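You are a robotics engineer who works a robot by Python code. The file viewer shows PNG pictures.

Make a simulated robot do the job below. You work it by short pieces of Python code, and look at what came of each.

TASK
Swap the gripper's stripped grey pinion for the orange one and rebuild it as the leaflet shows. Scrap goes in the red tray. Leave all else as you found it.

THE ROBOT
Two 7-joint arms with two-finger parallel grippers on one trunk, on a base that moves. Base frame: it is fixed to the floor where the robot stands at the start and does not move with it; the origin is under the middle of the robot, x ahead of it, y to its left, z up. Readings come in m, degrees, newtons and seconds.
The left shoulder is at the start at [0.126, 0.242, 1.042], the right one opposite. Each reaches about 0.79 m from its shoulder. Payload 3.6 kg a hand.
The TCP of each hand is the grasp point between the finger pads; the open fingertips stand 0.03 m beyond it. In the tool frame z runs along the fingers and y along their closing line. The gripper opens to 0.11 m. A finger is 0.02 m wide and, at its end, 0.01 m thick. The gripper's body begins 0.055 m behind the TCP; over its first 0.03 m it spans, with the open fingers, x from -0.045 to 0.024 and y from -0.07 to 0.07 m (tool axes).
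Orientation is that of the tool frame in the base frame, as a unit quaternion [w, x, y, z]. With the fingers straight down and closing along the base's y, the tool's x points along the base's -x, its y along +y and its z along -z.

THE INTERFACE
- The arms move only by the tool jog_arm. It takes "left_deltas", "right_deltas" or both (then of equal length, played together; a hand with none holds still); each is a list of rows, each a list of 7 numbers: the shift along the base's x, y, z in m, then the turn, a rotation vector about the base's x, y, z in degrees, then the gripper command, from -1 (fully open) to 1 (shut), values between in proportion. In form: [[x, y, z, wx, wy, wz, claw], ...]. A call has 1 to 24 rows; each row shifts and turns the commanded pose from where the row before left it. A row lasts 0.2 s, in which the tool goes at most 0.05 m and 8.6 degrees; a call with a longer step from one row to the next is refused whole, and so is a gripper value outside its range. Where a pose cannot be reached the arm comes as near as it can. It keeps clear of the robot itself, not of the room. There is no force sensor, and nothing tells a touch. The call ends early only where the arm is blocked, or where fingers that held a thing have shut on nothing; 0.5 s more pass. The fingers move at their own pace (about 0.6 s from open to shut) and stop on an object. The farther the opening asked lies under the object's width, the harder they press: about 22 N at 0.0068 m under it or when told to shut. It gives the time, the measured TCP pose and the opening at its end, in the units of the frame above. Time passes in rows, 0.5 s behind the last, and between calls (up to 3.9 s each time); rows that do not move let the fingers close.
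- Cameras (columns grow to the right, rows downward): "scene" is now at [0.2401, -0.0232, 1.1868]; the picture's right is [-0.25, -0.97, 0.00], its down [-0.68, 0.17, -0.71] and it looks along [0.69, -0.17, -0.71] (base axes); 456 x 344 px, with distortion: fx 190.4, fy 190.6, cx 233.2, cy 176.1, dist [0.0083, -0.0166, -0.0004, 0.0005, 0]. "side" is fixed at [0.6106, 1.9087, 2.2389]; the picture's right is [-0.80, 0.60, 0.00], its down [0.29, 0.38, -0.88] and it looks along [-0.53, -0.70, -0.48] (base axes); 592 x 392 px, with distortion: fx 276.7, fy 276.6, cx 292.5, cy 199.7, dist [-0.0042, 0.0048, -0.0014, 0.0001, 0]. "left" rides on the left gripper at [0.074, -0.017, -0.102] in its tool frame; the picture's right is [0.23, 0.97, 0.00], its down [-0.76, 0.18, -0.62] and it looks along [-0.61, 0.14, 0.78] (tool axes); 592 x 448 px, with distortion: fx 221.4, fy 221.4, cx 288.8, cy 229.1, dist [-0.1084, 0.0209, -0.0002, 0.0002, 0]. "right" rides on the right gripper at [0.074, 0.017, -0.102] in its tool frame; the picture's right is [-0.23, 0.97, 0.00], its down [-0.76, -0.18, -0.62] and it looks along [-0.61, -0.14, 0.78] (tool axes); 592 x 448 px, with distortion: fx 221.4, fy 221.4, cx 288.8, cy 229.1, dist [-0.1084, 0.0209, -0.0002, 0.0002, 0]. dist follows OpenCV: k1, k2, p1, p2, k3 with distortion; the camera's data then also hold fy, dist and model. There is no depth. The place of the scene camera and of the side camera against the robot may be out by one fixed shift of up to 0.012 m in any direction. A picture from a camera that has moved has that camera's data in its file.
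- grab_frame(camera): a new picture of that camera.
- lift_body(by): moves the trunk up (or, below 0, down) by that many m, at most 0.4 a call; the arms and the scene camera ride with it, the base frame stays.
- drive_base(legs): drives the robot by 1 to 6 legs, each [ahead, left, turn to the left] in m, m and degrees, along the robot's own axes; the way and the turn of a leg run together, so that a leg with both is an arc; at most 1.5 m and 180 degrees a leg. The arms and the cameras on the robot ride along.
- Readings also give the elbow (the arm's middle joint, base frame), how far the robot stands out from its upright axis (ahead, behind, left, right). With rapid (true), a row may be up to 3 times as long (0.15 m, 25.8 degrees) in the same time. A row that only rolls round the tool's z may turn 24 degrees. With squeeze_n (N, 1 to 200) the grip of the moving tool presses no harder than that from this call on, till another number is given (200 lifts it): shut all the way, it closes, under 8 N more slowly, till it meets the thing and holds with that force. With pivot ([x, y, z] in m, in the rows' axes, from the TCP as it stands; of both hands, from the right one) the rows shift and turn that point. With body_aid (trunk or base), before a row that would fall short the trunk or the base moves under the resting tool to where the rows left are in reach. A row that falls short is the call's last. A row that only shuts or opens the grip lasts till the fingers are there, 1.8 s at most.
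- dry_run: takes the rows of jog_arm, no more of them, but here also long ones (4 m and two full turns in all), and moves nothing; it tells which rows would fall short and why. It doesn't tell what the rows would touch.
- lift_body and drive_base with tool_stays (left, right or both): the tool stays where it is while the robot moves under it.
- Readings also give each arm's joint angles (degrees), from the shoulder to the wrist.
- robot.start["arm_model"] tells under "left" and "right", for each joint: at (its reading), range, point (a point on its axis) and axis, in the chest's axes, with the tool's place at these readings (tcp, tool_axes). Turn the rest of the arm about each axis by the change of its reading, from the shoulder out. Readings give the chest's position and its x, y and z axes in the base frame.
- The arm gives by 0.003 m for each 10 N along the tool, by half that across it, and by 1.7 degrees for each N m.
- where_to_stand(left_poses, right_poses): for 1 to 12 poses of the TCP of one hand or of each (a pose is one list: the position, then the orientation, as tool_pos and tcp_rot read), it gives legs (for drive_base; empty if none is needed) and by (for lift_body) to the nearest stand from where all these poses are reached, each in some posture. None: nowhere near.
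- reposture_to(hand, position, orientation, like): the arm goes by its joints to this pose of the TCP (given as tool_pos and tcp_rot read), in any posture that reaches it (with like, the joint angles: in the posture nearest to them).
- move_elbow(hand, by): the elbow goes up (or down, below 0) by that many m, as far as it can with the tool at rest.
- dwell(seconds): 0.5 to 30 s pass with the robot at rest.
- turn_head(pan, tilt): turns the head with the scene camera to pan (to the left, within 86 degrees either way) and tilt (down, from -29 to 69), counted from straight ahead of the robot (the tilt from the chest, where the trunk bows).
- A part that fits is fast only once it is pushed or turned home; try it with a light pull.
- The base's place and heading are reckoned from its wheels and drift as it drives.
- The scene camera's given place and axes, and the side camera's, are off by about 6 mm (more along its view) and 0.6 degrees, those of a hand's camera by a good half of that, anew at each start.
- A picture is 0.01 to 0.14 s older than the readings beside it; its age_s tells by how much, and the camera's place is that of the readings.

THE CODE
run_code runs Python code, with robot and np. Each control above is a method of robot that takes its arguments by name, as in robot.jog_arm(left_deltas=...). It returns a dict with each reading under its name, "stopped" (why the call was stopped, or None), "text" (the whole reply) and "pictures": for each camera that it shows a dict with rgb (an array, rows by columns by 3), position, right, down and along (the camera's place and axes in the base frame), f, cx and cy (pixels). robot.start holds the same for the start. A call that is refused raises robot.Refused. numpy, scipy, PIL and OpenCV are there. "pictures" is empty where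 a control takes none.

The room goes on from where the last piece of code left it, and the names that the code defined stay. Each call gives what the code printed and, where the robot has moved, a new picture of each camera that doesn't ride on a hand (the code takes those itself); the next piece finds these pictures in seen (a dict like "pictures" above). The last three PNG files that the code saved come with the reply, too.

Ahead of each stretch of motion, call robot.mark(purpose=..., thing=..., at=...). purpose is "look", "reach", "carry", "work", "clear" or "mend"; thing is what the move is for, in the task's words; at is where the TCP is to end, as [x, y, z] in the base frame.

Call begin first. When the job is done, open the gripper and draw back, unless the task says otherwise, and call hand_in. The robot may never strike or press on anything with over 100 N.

Request:
begin()

```text
The code runs in /workdir/runs/start0.
time: 0.0
left_tool_pos: [0.3644, 0.192, 0.9989]
left_tcp_rot: [-0.001, -0.001, 1.0, 0.0]
left_width: 0.11
left_joint angles: [137.9, 52.9, -88.8, 135.1, 160.1, -116.3, 122.6]
left_elbow: [0.3081, 0.4732, 1.1514]
right_tool_pos: [0.3714, -0.1779, 1.0799]
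right_tcp_rot: [0.0, 0.0, 1.0, 0.001]
right_width: 0.1099
right_joint angles: [137.7, 45.7, -75.3, 122.5, -102.0, 136.1, -145.4]
right_elbow: [0.3273, -0.4449, 1.1664]
trunk travel left (down, up): [-0.161, 0.602]
robot x, y, heading: [-0.0002, -0.0009, 0.1]
stands out: [0.429, 0.27, 0.535, 0.513]
chest position: [0.1082, 0.0002, 1.0484]
chest axes: [[0.9544, 0.0, -0.2987], [0.0, 1.0, 0.0], [0.2987, 0.0, 0.9544]]
head pan, tilt: [-14.2, 44.9]
at 0 s; pictures: scene, side
```

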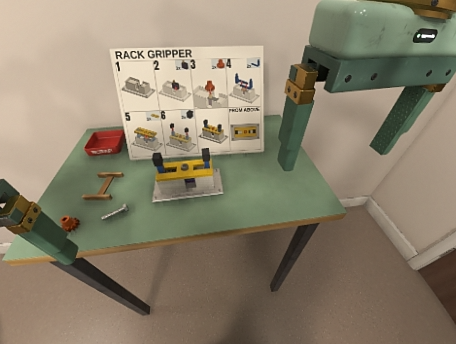

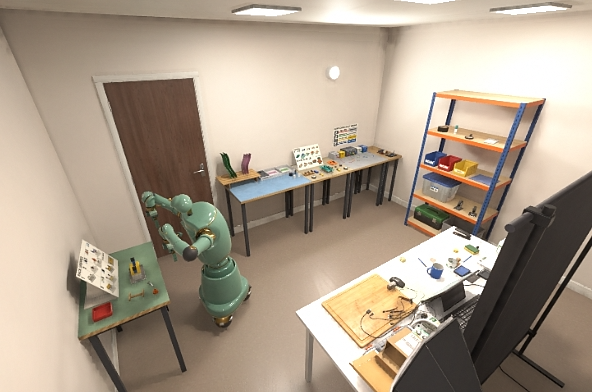

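```python
from PIL import Image
import cv2
print(robot.start.keys())
print(robot.start['arm_model'])
def save(p,name,box=None,s=3):
    im=Image.fromarray(p['rgb'] if isinstance(p,dict) else p)
    if box: im=im.crop(box)
    im=im.resize((int(im.width*s),int(im.height*s)),Image.LANCZOS); im.save(name)
P={}
for c in ['scene','left','right']:
    r=robot.grab_frame(camera=c); P[c]=r['pictures'][c]
    print({k:v for k,v in P[c].items() if k!='rgb'})
save(P['scene'],'a.png',(40,30,300,250),5)
save(P['left'],'b.png',None,2)
save(P['right'],'c.png',None,2)
```

```text
dict_keys(['stopped', 'text', 'time', 'left_tool_pos', 'left_tcp_rot', 'left_width', 'left_joint angles', 'left_elbow', 'right_tool_pos', 'right_tcp_rot', 'right_width', 'right_joint angles', 'right_elbow', 'trunk travel left (down, up)', 'robot x, y, heading', 'stands out', 'chest position', 'chest axes', 'head pan, tilt', 'pictures', 'arm_model'])
{'left': {'at': [137.93, 52.91, -88.76, 135.1, 160.14, -116.33, 122.63], 'range': [[-66.0, 170.0], [-23.0, 147.0], [-147.0, 147.0], [2.0, 144.0], [-164.0, 164.0], [-164.0, 164.0], [-172.0, 172.0]], 'point': [[0.0193, 0.1737, 0.0001], [0.0193, 0.2417, 0.0001], [0.0571, 0.3164, 0.0421], [0.1604, 0.473, 0.1576], [0.1867, 0.3857, 0.1896], [0.2023, 0.1916, 0.2113], [0.2187, 0.1917, 0.1588]], 'axis': [[0.0, -1.0, 0.0], [-0.7428, 0.0, 0.6695], [-0.4038, -0.7977, -0.448], [0.7542, -0.013, -0.6566], [-0.0795, 0.9906, -0.111], [-0.8457, 0.4661, 0.2598], [-0.2983, -0.0002, 0.9545]], 'slides': [False, False, False, False, False, False, False], 'tcp': [0.259, 0.1917, 0.03], 'tool_axes': [[-0.9545, -0.0009, -0.2983], [-0.001, 1.0, -0.0001], [0.2983, 0.0002, -0.9545]]}, 'right': {'at': [137.72, 45.68, -75.34, 122.46, -102.03, 136.06, -145.43], 'range': [[-66.0, 170.0], [-23.0, 147.0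], [-147.0, 147.0], [2.0, 144.0], [-164.0, 164.0], [-164.0, 164.0], [-172.0, 172.0]], 'point': [[0.0193, -0.1737, 0.0001], [0.0193, -0.2417, 0.0001], [0.0633, -0.3087, 0.0485], [0.1739, -0.4452, 0.1814], [0.1882, -0.3643, 0.2323], [0.1848, -0.1774, 0.2907], [0.2012, -0.1774, 0.2382]], 'axis': [[0.0, -1.0, 0.0], [0.7403, 0.0, -0.6722], [0.4697, -0.7154, 0.5172], [-0.838, -0.1769, 0.5163], [-0.0176, 0.9543, 0.2983], [-0.3196, 0.7132, -0.6239], [0.2985, 0.0002, -0.9544]], 'slides': [False, False, False, False, False, False, False], 'tcp': [0.2415, -0.1774, 0.1094], 'tool_axes': [[-0.9544, 0.0002, -0.2985], [0.0001, 1.0, 0.0002], [0.2985, 0.0002, -0.9544]]}}
{'position': array([ 0.2401, -0.0232,  1.1868]), 'right': array([-2.461e-01, -9.693e-01,  2.000e-04]), 'down': array([-0.6847,  0.1737, -0.7078]), 'along': array([ 0.686 , -0.1743, -0.7064]), 'f': 190.4, 'cx': 233.2, 'cy': 176.1, 'fy': 190.6, 'dist': array([ 0.0083, -0.0166, -0.0004,  0.0005,  0.    ]), 'model': 'radial', 'age_s': 0.02}
{'position': array([0.2909, 0.1728, 1.1006]), 'right': array([-2.286e-01,  9.735e-01, -6.000e-04]), 'down': array([0.7614, 0.1793, 0.6229]), 'along': array([ 0.6065,  0.1419, -0.7823]), 'f': 221.4, 'cx': 288.8, 'cy': 229.1, 'fy': 221.4, 'dist': array([-0.1084,  0.0209, -0.0002,  0.0002,  0.    ]), 'model': 'radial', 'age_s': 0.017}
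{'position': array([ 0.2981, -0.1596,  1.181 ]), 'right': array([2.271e-01, 9.739e-01, 1.000e-04]), 'down': array([ 0.7624, -0.1779,  0.6222]), 'along': array([ 0.606 , -0.1412, -0.7829]), 'f': 221.4, 'cx': 288.8, 'cy': 229.1, 'fy': 221.4, 'dist': array([-0.1084,  0.0209, -0.0002,  0.0002,  0.    ]), 'model': 'radial', 'age_s': 0.034}
at 0 s; pictures: a.png, b.png, c.png
```

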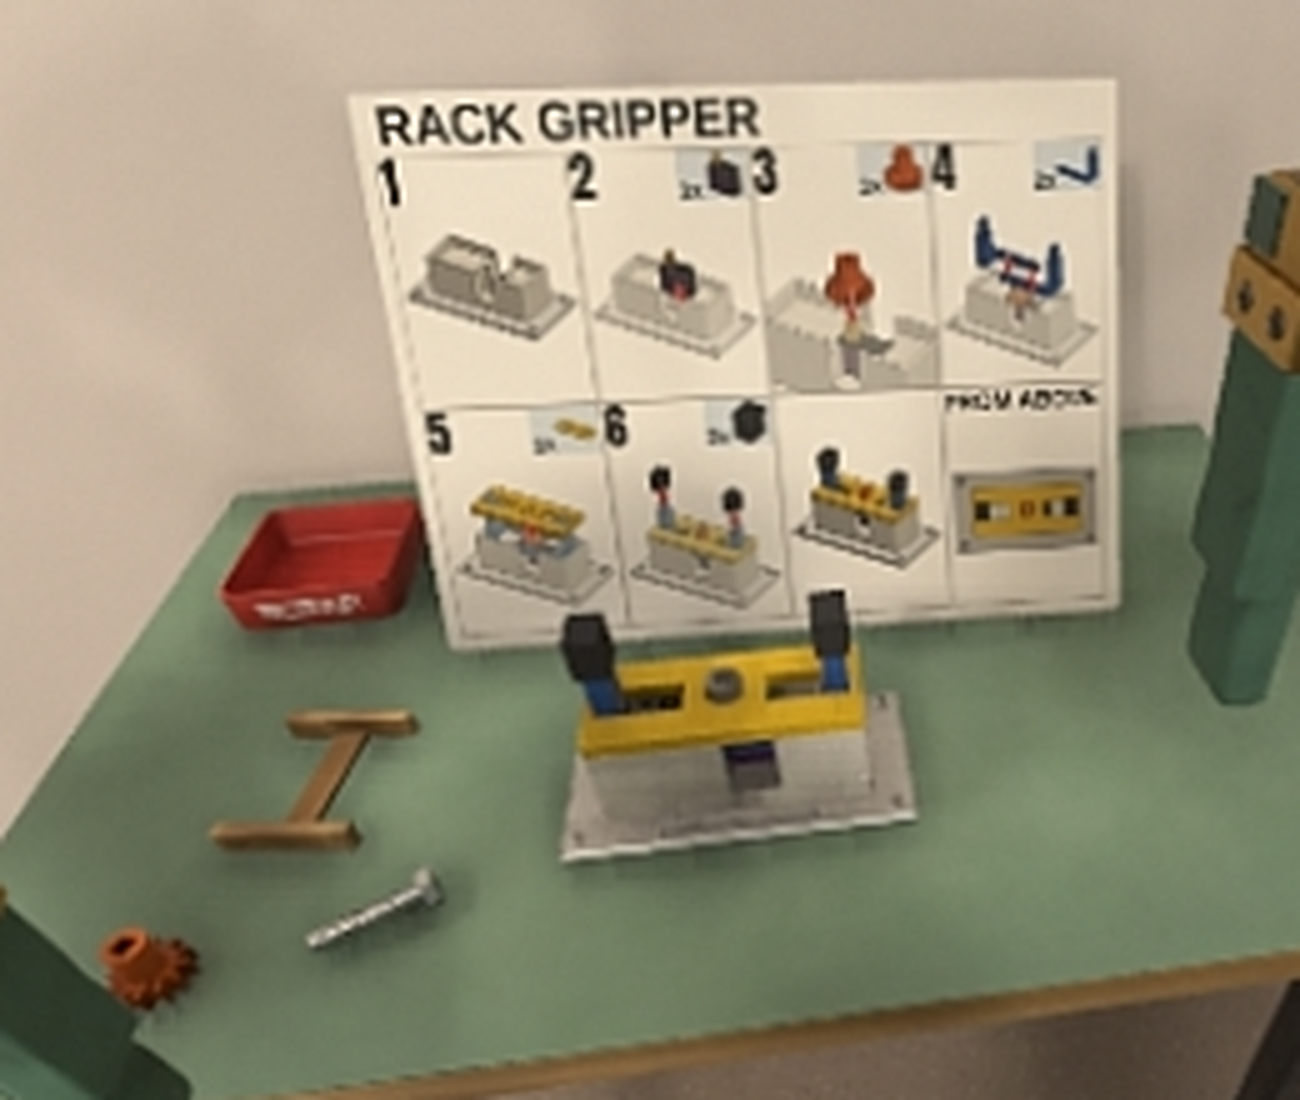

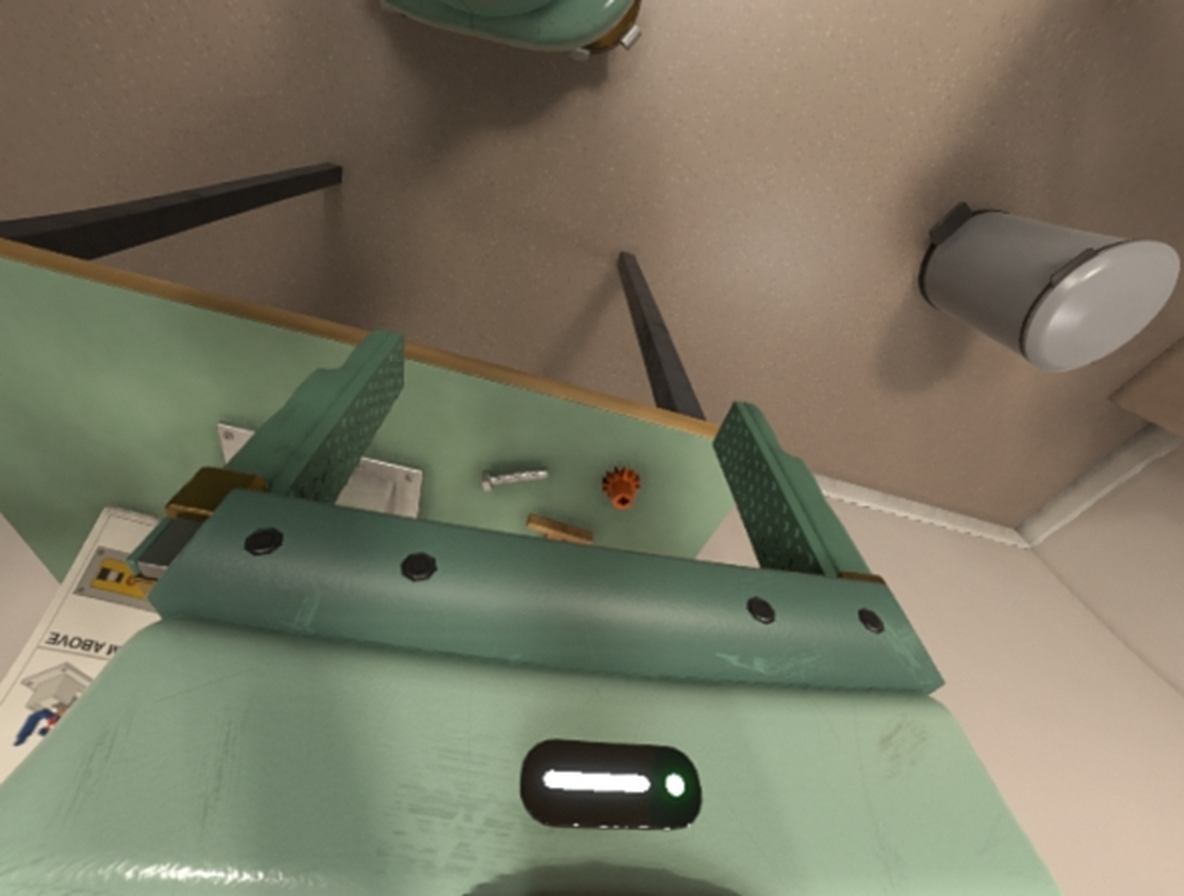

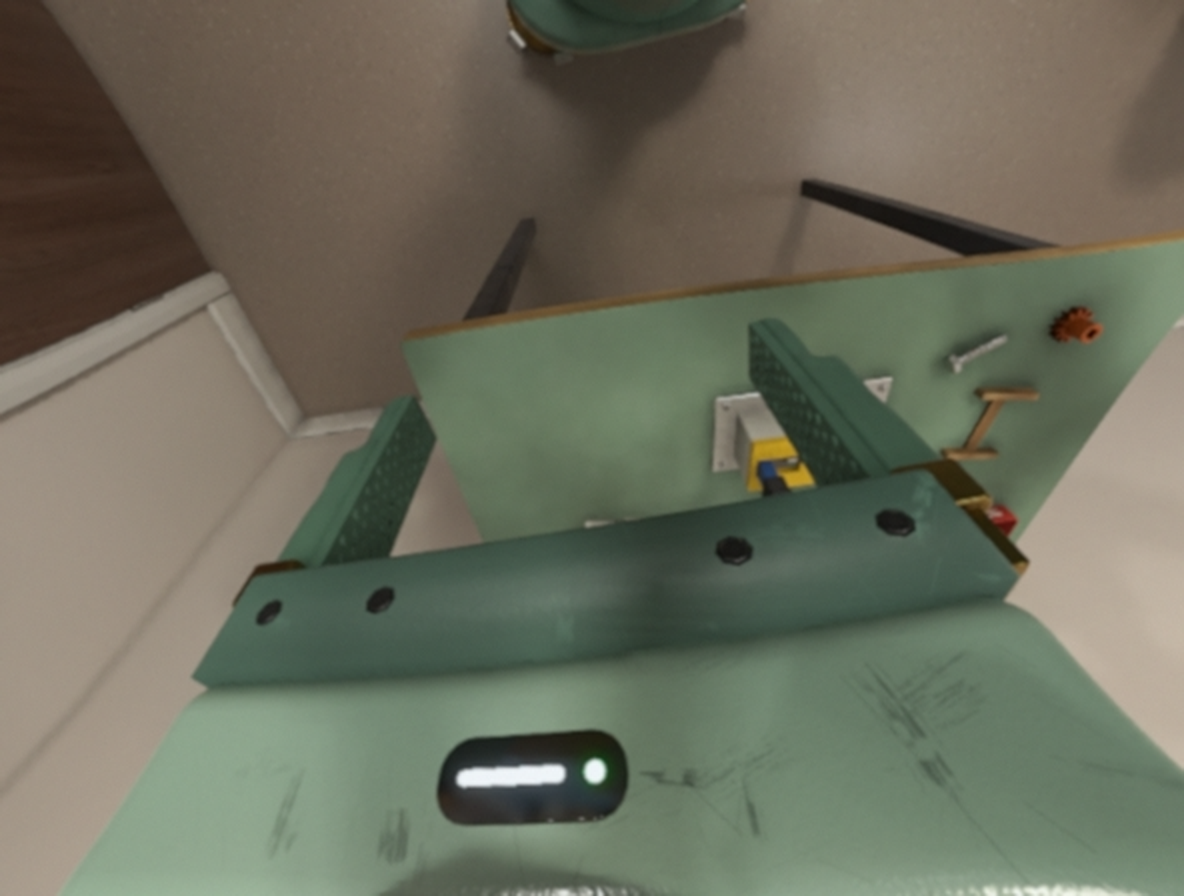

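```python
from scipy.spatial.transform import Rotation as Rot
def grab(c,n=1):
    ps=[robot.grab_frame(camera=c)['pictures'][c] for i in range(n)]
    p=dict(ps[-1]); p['rgb']=np.clip(np.mean([q['rgb'].astype(float) for q in ps],0)+.5,0,255).astype(np.uint8); return p
def KD(p): return np.array([[p['f'],0,p['cx']],[0,p.get('fy',p['f']),p['cy']],[0,0,1.]]),np.array(p['dist'],float)
def RC(p):
    R=np.array([p['right'],p['down'],p['along']],float); u,s,v=np.linalg.svd(R); return u@v
def ray(p,uv):
    K,D=KD(p); x=cv2.undistortPointsIter(np.array([[uv]],float),K,D,None,None,(3,50,1e-9))[0,0]
    d=RC(p).T@np.array([x[0],x[1],1.]); return np.array(p['position'],float),d/np.linalg.norm(d)
def onz(p,uv,z):
    o,d=ray(p,uv); return o+d*(z-o[2])/d[2]
def proj(p,X):
    X=np.atleast_2d(np.array(X,float)); K,D=KD(p); Y=(X-np.array(p['position']))@RC(p).T
    return cv2.projectPoints(Y,np.zeros(3),np.zeros(3),K,D)[0][:,0]
def tri(*obs):
    A=np.zeros((3,3));b=np.zeros(3);rs=[]
    for p,uv in obs:
        o,d=ray(p,uv);M=np.eye(3)-np.outer(d,d);A+=M;b+=M@o;rs.append((o,M))
    X=np.linalg.solve(A,b); return X.round(4),[round(float(np.linalg.norm(M@(X-o))),4) for o,M in rs]
np.set_printoptions(precision=4,suppress=True,linewidth=150)
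S0=grab('scene',8);L0=grab('left',6);R0=grab('right',6);D0=grab('side',6)
save(S0,'a.png',(108,42,268,162),9)
save(S0,'b.png',(140,138,240,210),13)
save(D0,'c.png',(65,225,185,345),9)
def s5(x,y): return (40+(x+.5)/5-.5,30+(y+.5)/5-.5)
def h2(x,y): return ((x+.5)/2-.5,(y+.5)/2-.5)
print('pinion top',tri((S0,s5(124,946)),(L0,h2(623,499)),(R0,h2(1092,333))))
print('plate FL',tri((S0,s5(561,856)),(L0,h2(422,470)),(R0,h2(892,378))))
print('plate FR',tri((S0,s5(917,816)),(L0,h2(219,424)),(R0,h2(715,398))))
print('plate BR',tri((S0,s5(897,691)),(R0,h2(712,472))))
print(robot.grab_frame(camera='scene')['text'])
```

```text
pinion top (array([0.5321, 0.2661, 0.8384]), [0.0076, 0.004, 0.0037])
plate FL (array([0.5585, 0.0969, 0.8148]), [0.0068, 0.0025, 0.0043])
plate FR (array([ 0.5465, -0.0771,  0.812 ]), [0.0045, 0.0008, 0.0053])
plate BR (array([ 0.6407, -0.0848,  0.8125]), [0.0044, 0.0044])
taken
at 0 s; pictures: a.png, b.png, c.png
```

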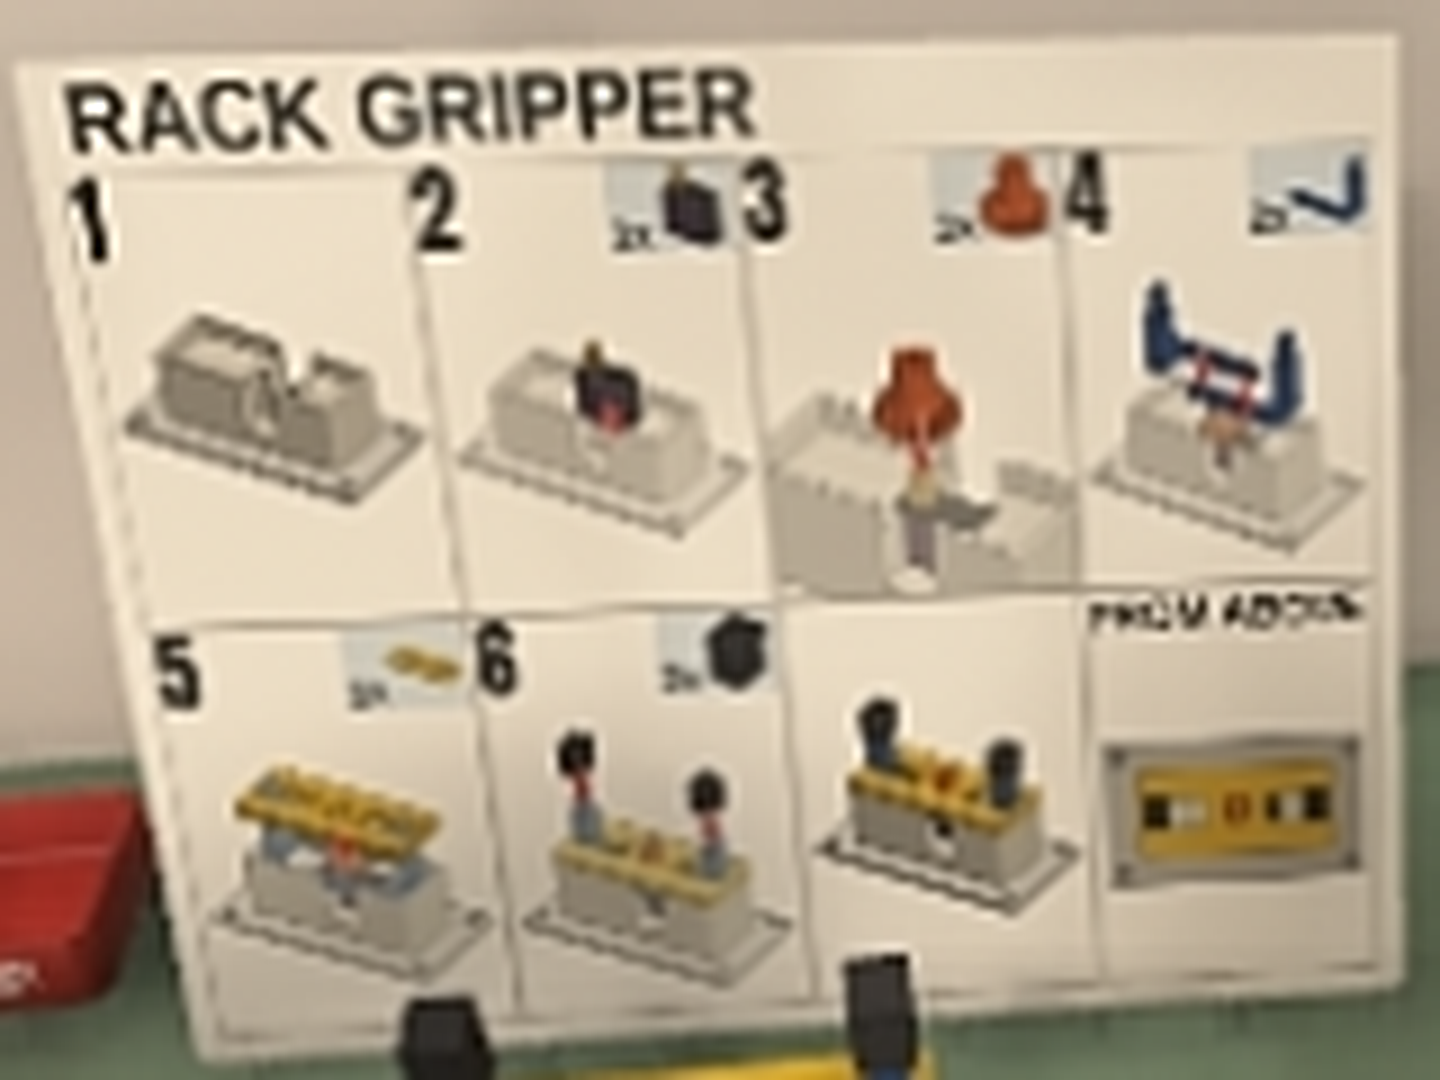

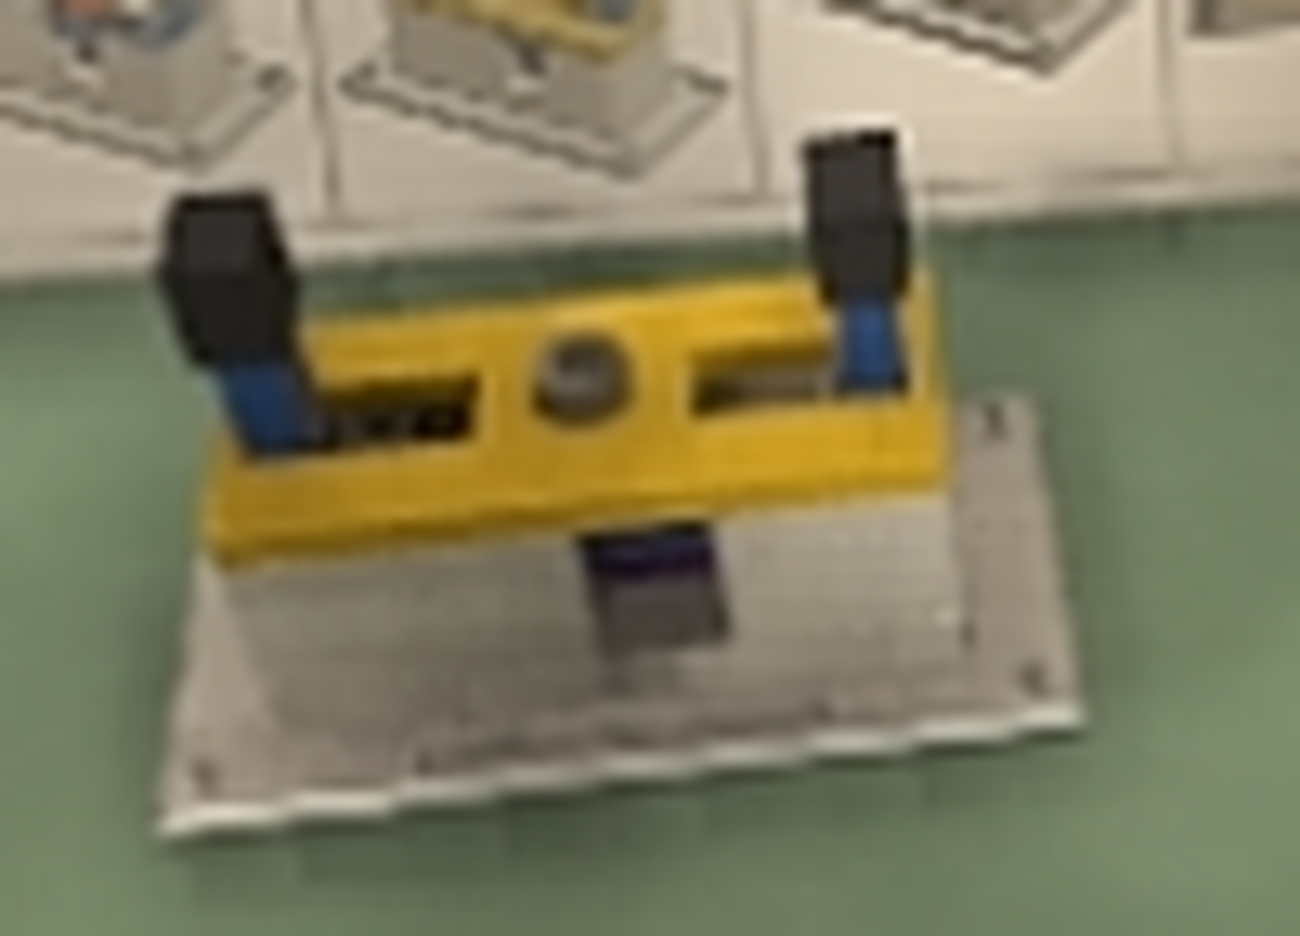

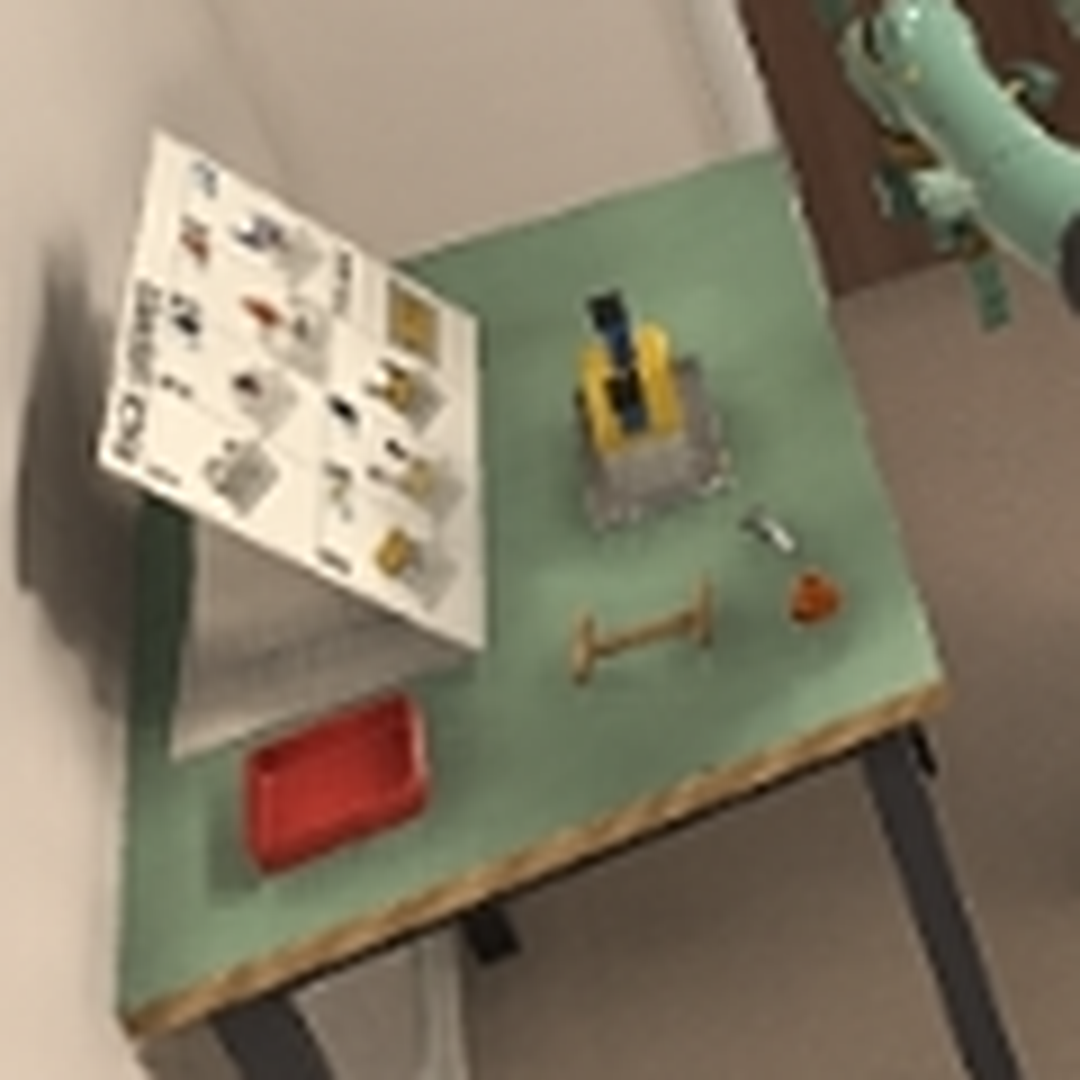

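```python
def un(box,s): return lambda x,y:(box[0]+(x+.5)/s-.5,box[1]+(y+.5)/s-.5)
sb=un((140,138),13); sd=un((65,225),9); sl=un((108,42),9)
print('padL top',tri((S0,sb(215,230)),(D0,sd(622,388))))
print('padR top',tri((S0,sb(850,170)),(D0,sd(605,302))))
print('cover FL',tri((S0,sb(205,530)),(D0,sd(681,420))))
print('cover FR',tri((S0,sb(950,455)),(D0,sd(664,324)),(R0,h2(752,443))))
print('plate FL',tri((S0,sb(160,825)),(D0,sd(737,486))))
print('leaf TL',tri((S0,sl(15,62)),(D0,sd(97,460))))
print('leaf TR',tri((S0,sl(1400,33)),(D0,sd(158,130))))
print('leaf BL',tri((S0,sl(200,1062)),(D0,sd(484,648))))
print('leaf BR',tri((S0,sl(1405,987)),(D0,sd(478,318))))
print('pinion',tri((S0,s5(124,946)),(D0,sd(812,582))))
for n,uv,z in [('H1',(213,833),.82),('H2',(357,830),.82),('H3',(290,720),.82),('H4',(417,717),.82),('bolt',(310,940),.81),('bolthead',(430,885),.815),('trayFL',(220,595),.835),('trayFR',(400,582),.835),('trayBL',(272,508),.835),('trayBR',(420,500),.835),('tableF',(700,1030),.81),('tableF2',(1290,950),.81)]:
    print(n,onz(S0,s5(*uv),z))
save(R0,'a.png',(340,140,570,280),6)
save(L0,'b.png',(280,215,340,275),16)
save(S0,'c.png',(50,165,140,240),13)
```

```text
padL top (array([0.6129, 0.0672, 0.9069]), [0.0068, 0.0068])
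padR top (array([ 0.602 , -0.0449,  0.9099]), [0.0046, 0.0046])
cover FL (array([0.5831, 0.0793, 0.865 ]), [0.0059, 0.0059])
cover FR (array([ 0.5687, -0.0561,  0.8614]), [0.0082, 0.0049, 0.0042])
plate FL (array([0.5651, 0.1046, 0.8047]), [0.0089, 0.0089])
leaf TL (array([0.9001, 0.1536, 1.0658]), [0.0057, 0.0057])
leaf TR (array([ 0.8415, -0.2604,  1.0632]), [0.0054, 0.0054])
leaf BL (array([0.7487, 0.1757, 0.8076]), [0.0055, 0.0055])
leaf BR (array([ 0.6918, -0.2382,  0.8062]), [0.0034, 0.0034])
pinion (array([0.543 , 0.2786, 0.8289]), [0.0063, 0.0063])
H1 [0.6199 0.2654 0.82  ]
H2 [0.6044 0.1961 0.82  ]
H3 [0.6978 0.2474 0.82  ]
H4 [0.6831 0.1793 0.82  ]
bolt [0.5495 0.2107 0.81  ]
bolthead [0.5646 0.1588 0.815 ]
trayFL [0.8098 0.3052 0.835 ]
trayFR [0.7965 0.1995 0.835 ]
trayBL [0.9099 0.2992 0.835 ]
trayBR [0.8953 0.2016 0.835 ]
tableF [0.4601 0.0389 0.81  ]
tableF2 [ 0.4341 -0.2239  0.81  ]
at 0 s; pictures: a.png, b.png, c.png
```

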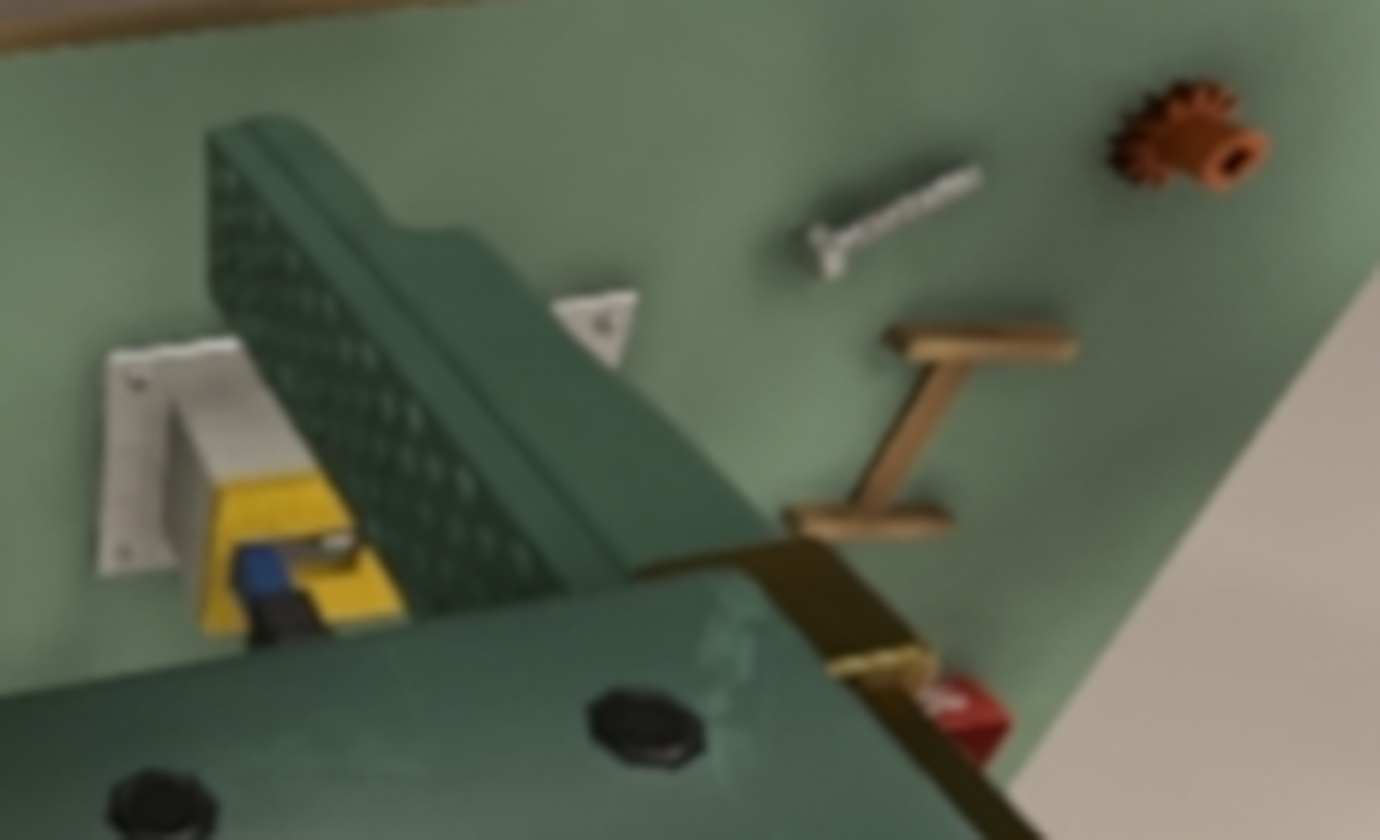

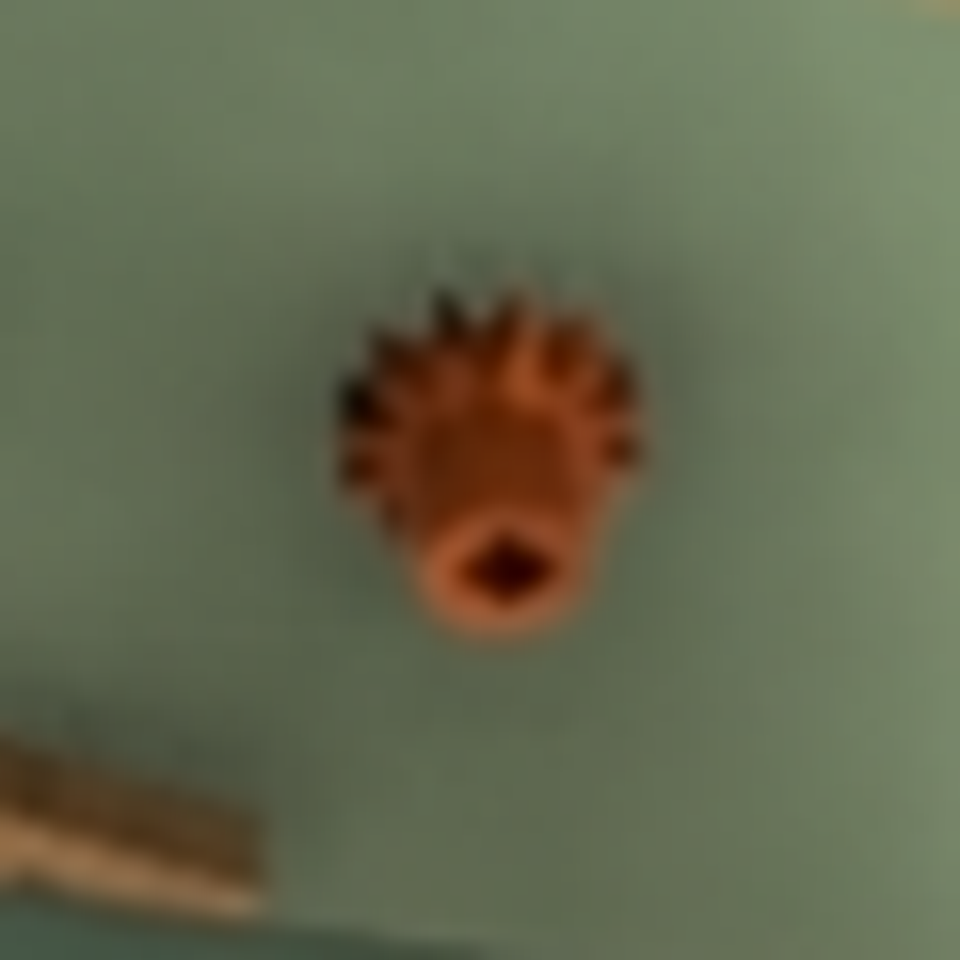

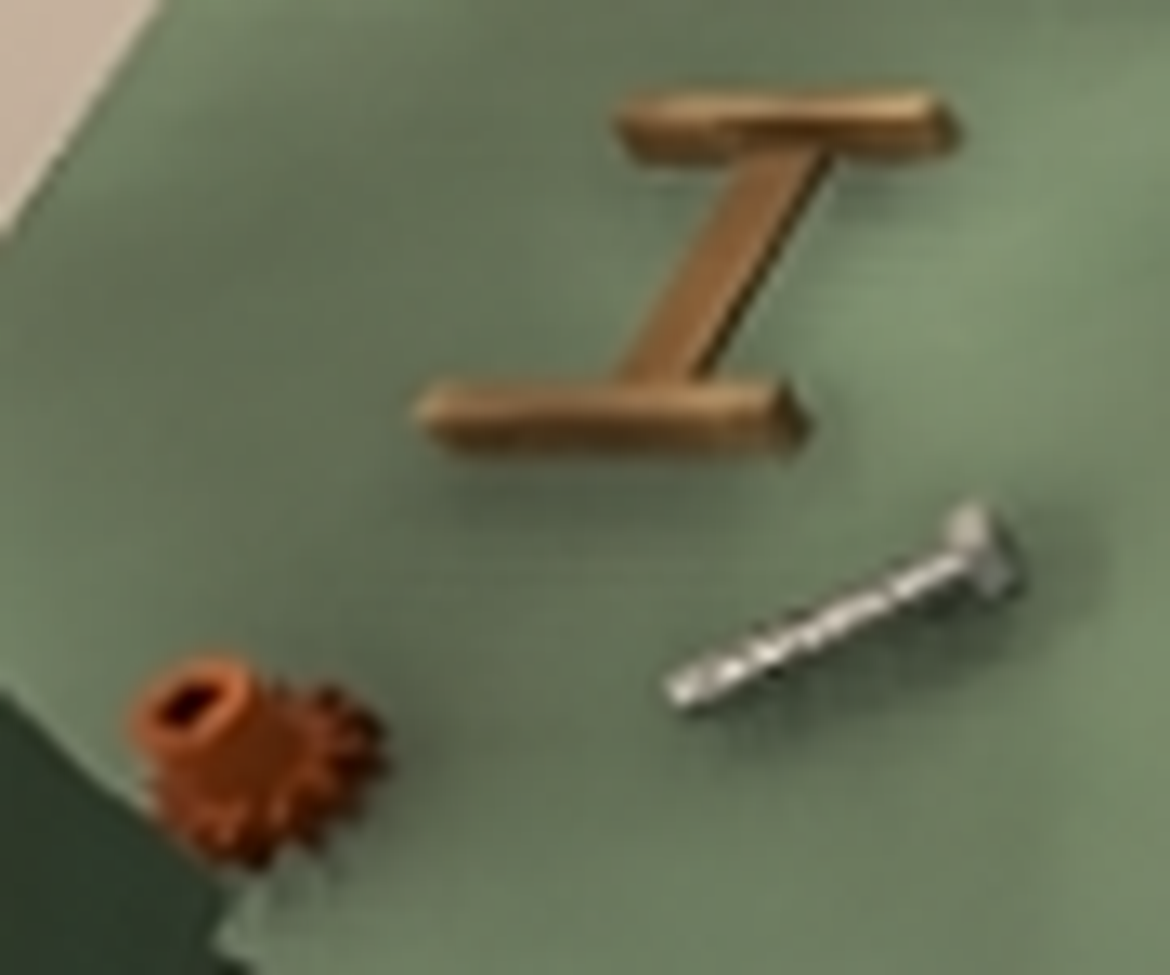

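```python
R_DOWN=Rot.from_quat([0,1,0,0])
def ori(yaw,tilt=0): return Rot.from_euler('z',yaw,degrees=True)*Rot.from_euler('y',-tilt,degrees=True)*R_DOWN
def q2R(q): return Rot.from_quat([q[1],q[2],q[3],q[0]])
def R2q(R):
    q=R.as_quat(); return [float(q[3]),float(q[0]),float(q[1]),float(q[2])]
def claw(w): return float(np.clip(1-2*w/0.11,-1,1))
last=robot.start
CMD={h:dict(p=np.array(last[h+'_tool_pos'],float),R=q2R(last[h+'_tcp_rot']),g=-1.) for h in ['left','right']}
def plan(h,wps,v=0.04,w=8.0,ease=True):
    # wps: list of (pos,Rot or None,width or None)
    p,R,g=CMD[h]['p'].copy(),CMD[h]['R'],CMD[h]['g']; rows=[]
    for k,wp in enumerate(wps):
        P1=np.array(wp[0],float); R1=wp[1] if len(wp)>1 and wp[1] is not None else R
        g1=claw(wp[2]) if len(wp)>2 and wp[2] is not None else g
        vv=wp[3] if len(wp)>3 else v
        rv=(R1*R.inv()).as_rotvec(degrees=True); d=P1-p
        n=max(1,int(np.ceil(max(np.linalg.norm(d)/vv,np.linalg.norm(rv)/w)-1e-6)))
        for i in range(n): rows.append([*map(float,d/n),*map(float,rv/n),float(g+(g1-g)*(i+1)/n)])
        p,R,g=P1,R1,g1
    return rows,dict(p=p,R=R,g=g)
def yawtilt(R):
    e=(R*R_DOWN.inv()).as_euler('zyx',degrees=True); return e
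def rep(h,r):
    print('t',r['time'],'stop',r['stopped'],'pos',r[h+'_tool_pos'],'err mm',((np.array(r[h+'_tool_pos'])-CMD[h]['p'])*1e3).round(1),'yaw,ry,rx',yawtilt(q2R(r[h+'_tcp_rot'])).round(2),'w',r[h+'_width'],'q',r[h+'_joint angles'])
def go(h,wps,v=0.04,w=8.0,**kw):
    global last
    rows,end=plan(h,wps,v,w)
    assert len(rows)<=24,len(rows)
    r=robot.jog_arm(**{h+'_deltas':rows},**kw); CMD[h]=end; last=r; rep(h,r)
    if r['stopped']: print(r['text'])
    return r
def dry(h,wps):
    rows,end=plan(h,wps,v=0.3,w=50)
    print(robot.dry_run(**{h+'_deltas':rows})['text'])
dry('left',[((.60,.06,1.02),ori(-10,35)),((.60,.06,.96),ori(-4)),((.60,.06,.92),),((.60,.06,.96),),((.51,.06,.84),),((.59,-.05,.96),),((.595,.005,.96),ori(-94)),((.595,.005,.88),),((.595,.005,.97),),((.645,.215,.95),ori(-13)),((.645,.215,.85),),((.59,-.05,.92),ori(-94)),((.5,-.05,.86),),((.53,.266,.86),ori(-45)),((.84,.25,.9),ori(0))])
print(robot.where_to_stand(left_poses=[[.84,.25,.87]+R2q(ori(0)),[.59,-.05,.9]+R2q(ori(-94)),[.5,-.05,.85]+R2q(ori(-94))])['text'])
print(robot.where_to_stand(left_poses=[[.83,.25,.87]+R2q(ori(0,40))])['text'])
```

```text
left hand would fall short: row 20 (row 20: the arm is stretched; short by 0.114 m and 16.0 degrees; no clear posture reaches the last pose from here; it does with the base 0.2 m ahead and 0.0 to the left; with body_aid the robot looks for a place from which the rows are in reach)
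legs: [[0.15, 0.0, 0.0], [0.0, 0.0, -15.0]]
by: -0.1
legs: [[0.075, 0.0, 0.0]]
by: -0.1
at 0 s; pictures: scene, side
```

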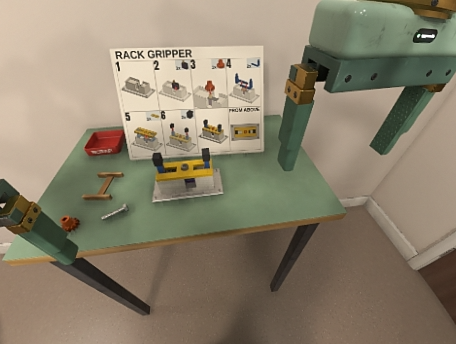

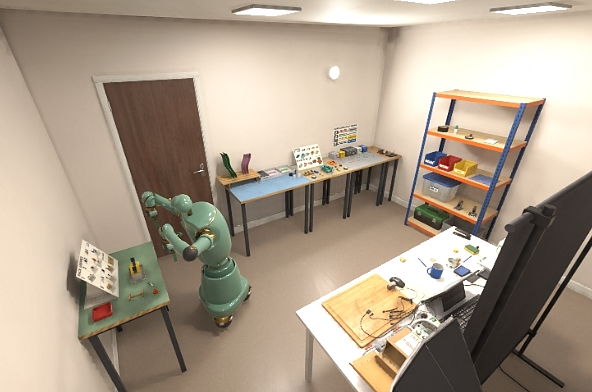

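```python
def tl(R,t): return Rot.from_euler('y',-t,degrees=True)*R
for dx in (.12,.14,.16):
  for t in (0,15):
    o=np.array([dx,0,0]); A=lambda *a:np.array(a)-o
    print(dx,t,end=' ')
    dry('left',[(A(.60,.06,.96),ori(-4)),(A(.60,.06,.92),),(A(.50,.06,.84),),(A(.59,-.05,.96),),(A(.5,-.05,.84),),(A(.595,.005,.96),ori(-94)),(A(.595,.005,.88),),(A(.645,.215,.95),ori(-13)),(A(.645,.215,.85),),(A(.59,-.05,.92),ori(-94)),(A(.5,-.05,.86),),(A(.53,.266,.86),ori(-45)),(A(.835,.25,.92),tl(ori(-95),t)),(A(.835,.25,.86),)])
print(robot.start['text'])
```

```text
0.12 0 every row is in reach
0.12 15 every row is in reach
0.14 0 every row is in reach
0.14 15 every row is in reach
0.16 0 every row is in reach
0.16 15 every row is in reach
time: 0.0
left_tool_pos: [0.3644, 0.192, 0.9989]
left_tcp_rot: [-0.001, -0.001, 1.0, 0.0]
left_width: 0.11
left_joint angles: [137.9, 52.9, -88.8, 135.1, 160.1, -116.3, 122.6]
left_elbow: [0.3081, 0.4732, 1.1514]
right_tool_pos: [0.3714, -0.1779, 1.0799]
right_tcp_rot: [0.0, 0.0, 1.0, 0.001]
right_width: 0.1099
right_joint angles: [137.7, 45.7, -75.3, 122.5, -102.0, 136.1, -145.4]
right_elbow: [0.3273, -0.4449, 1.1664]
trunk travel left (down, up): [-0.161, 0.602]
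robot x, y, heading: [-0.0002, -0.0009, 0.1]
stands out: [0.429, 0.27, 0.535, 0.513]
chest position: [0.1082, 0.0002, 1.0484]
chest axes: [[0.9544, 0.0, -0.2987], [0.0, 1.0, 0.0], [0.2987, 0.0, 0.9544]]
head pan, tilt: [-14.2, 44.9]
at 0 s; pictures: scene, side
```

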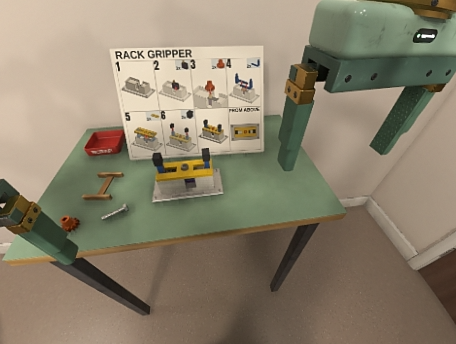

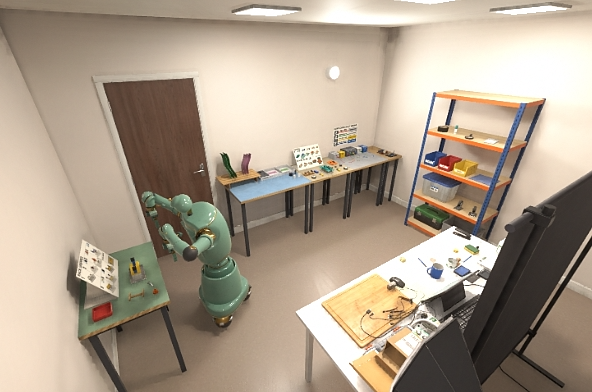

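```python
robot.mark(purpose='reach',thing='gripper model and red tray',at=[0.494,0.192,0.999])
r=robot.drive_base(legs=[[0.13,0,0]]); last=r; print(r['text'])
for h in CMD: CMD[h].update(p=np.array(r[h+'_tool_pos'],float),R=q2R(r[h+'_tcp_rot']))
S1=grab('scene',8);L1=grab('left',6);R1=grab('right',6)
save(S1,'a.png',None,3);save(L1,'b.png',None,2);save(R1,'c.png',None,2)
```

```text
time: 2.5
left_tool_pos: [0.4974, 0.1928, 0.9988]
left_tcp_rot: [-0.001, -0.002, 1.0, 0.0]
left_width: 0.11
left_joint angles: [137.9, 52.9, -88.8, 135.1, 160.1, -116.3, 122.6]
left_elbow: [0.439, 0.474, 1.1511]
right_tool_pos: [0.5045, -0.1753, 1.0793]
right_tcp_rot: [0.0, -0.002, 1.0, 0.0]
right_width: 0.1099
right_joint angles: [137.7, 45.7, -75.4, 122.4, -102.0, 136.0, -145.4]
right_elbow: [0.4634, -0.4445, 1.1669]
trunk travel left (down, up): [-0.162, 0.602]
robot x, y, heading: [0.1313, 0.0009, 0.3]
stands out: [0.429, 0.278, 0.535, 0.513]
chest position: [0.2418, -0.0009, 1.0476]
chest axes: [[0.9545, 0.003, -0.2981], [-0.0032, 1.0, 0.0], [0.2981, 0.001, 0.9545]]
head pan, tilt: [-14.2, 44.9]
at 2 s; pictures: scene, side, a.png, b.png, c.png
```

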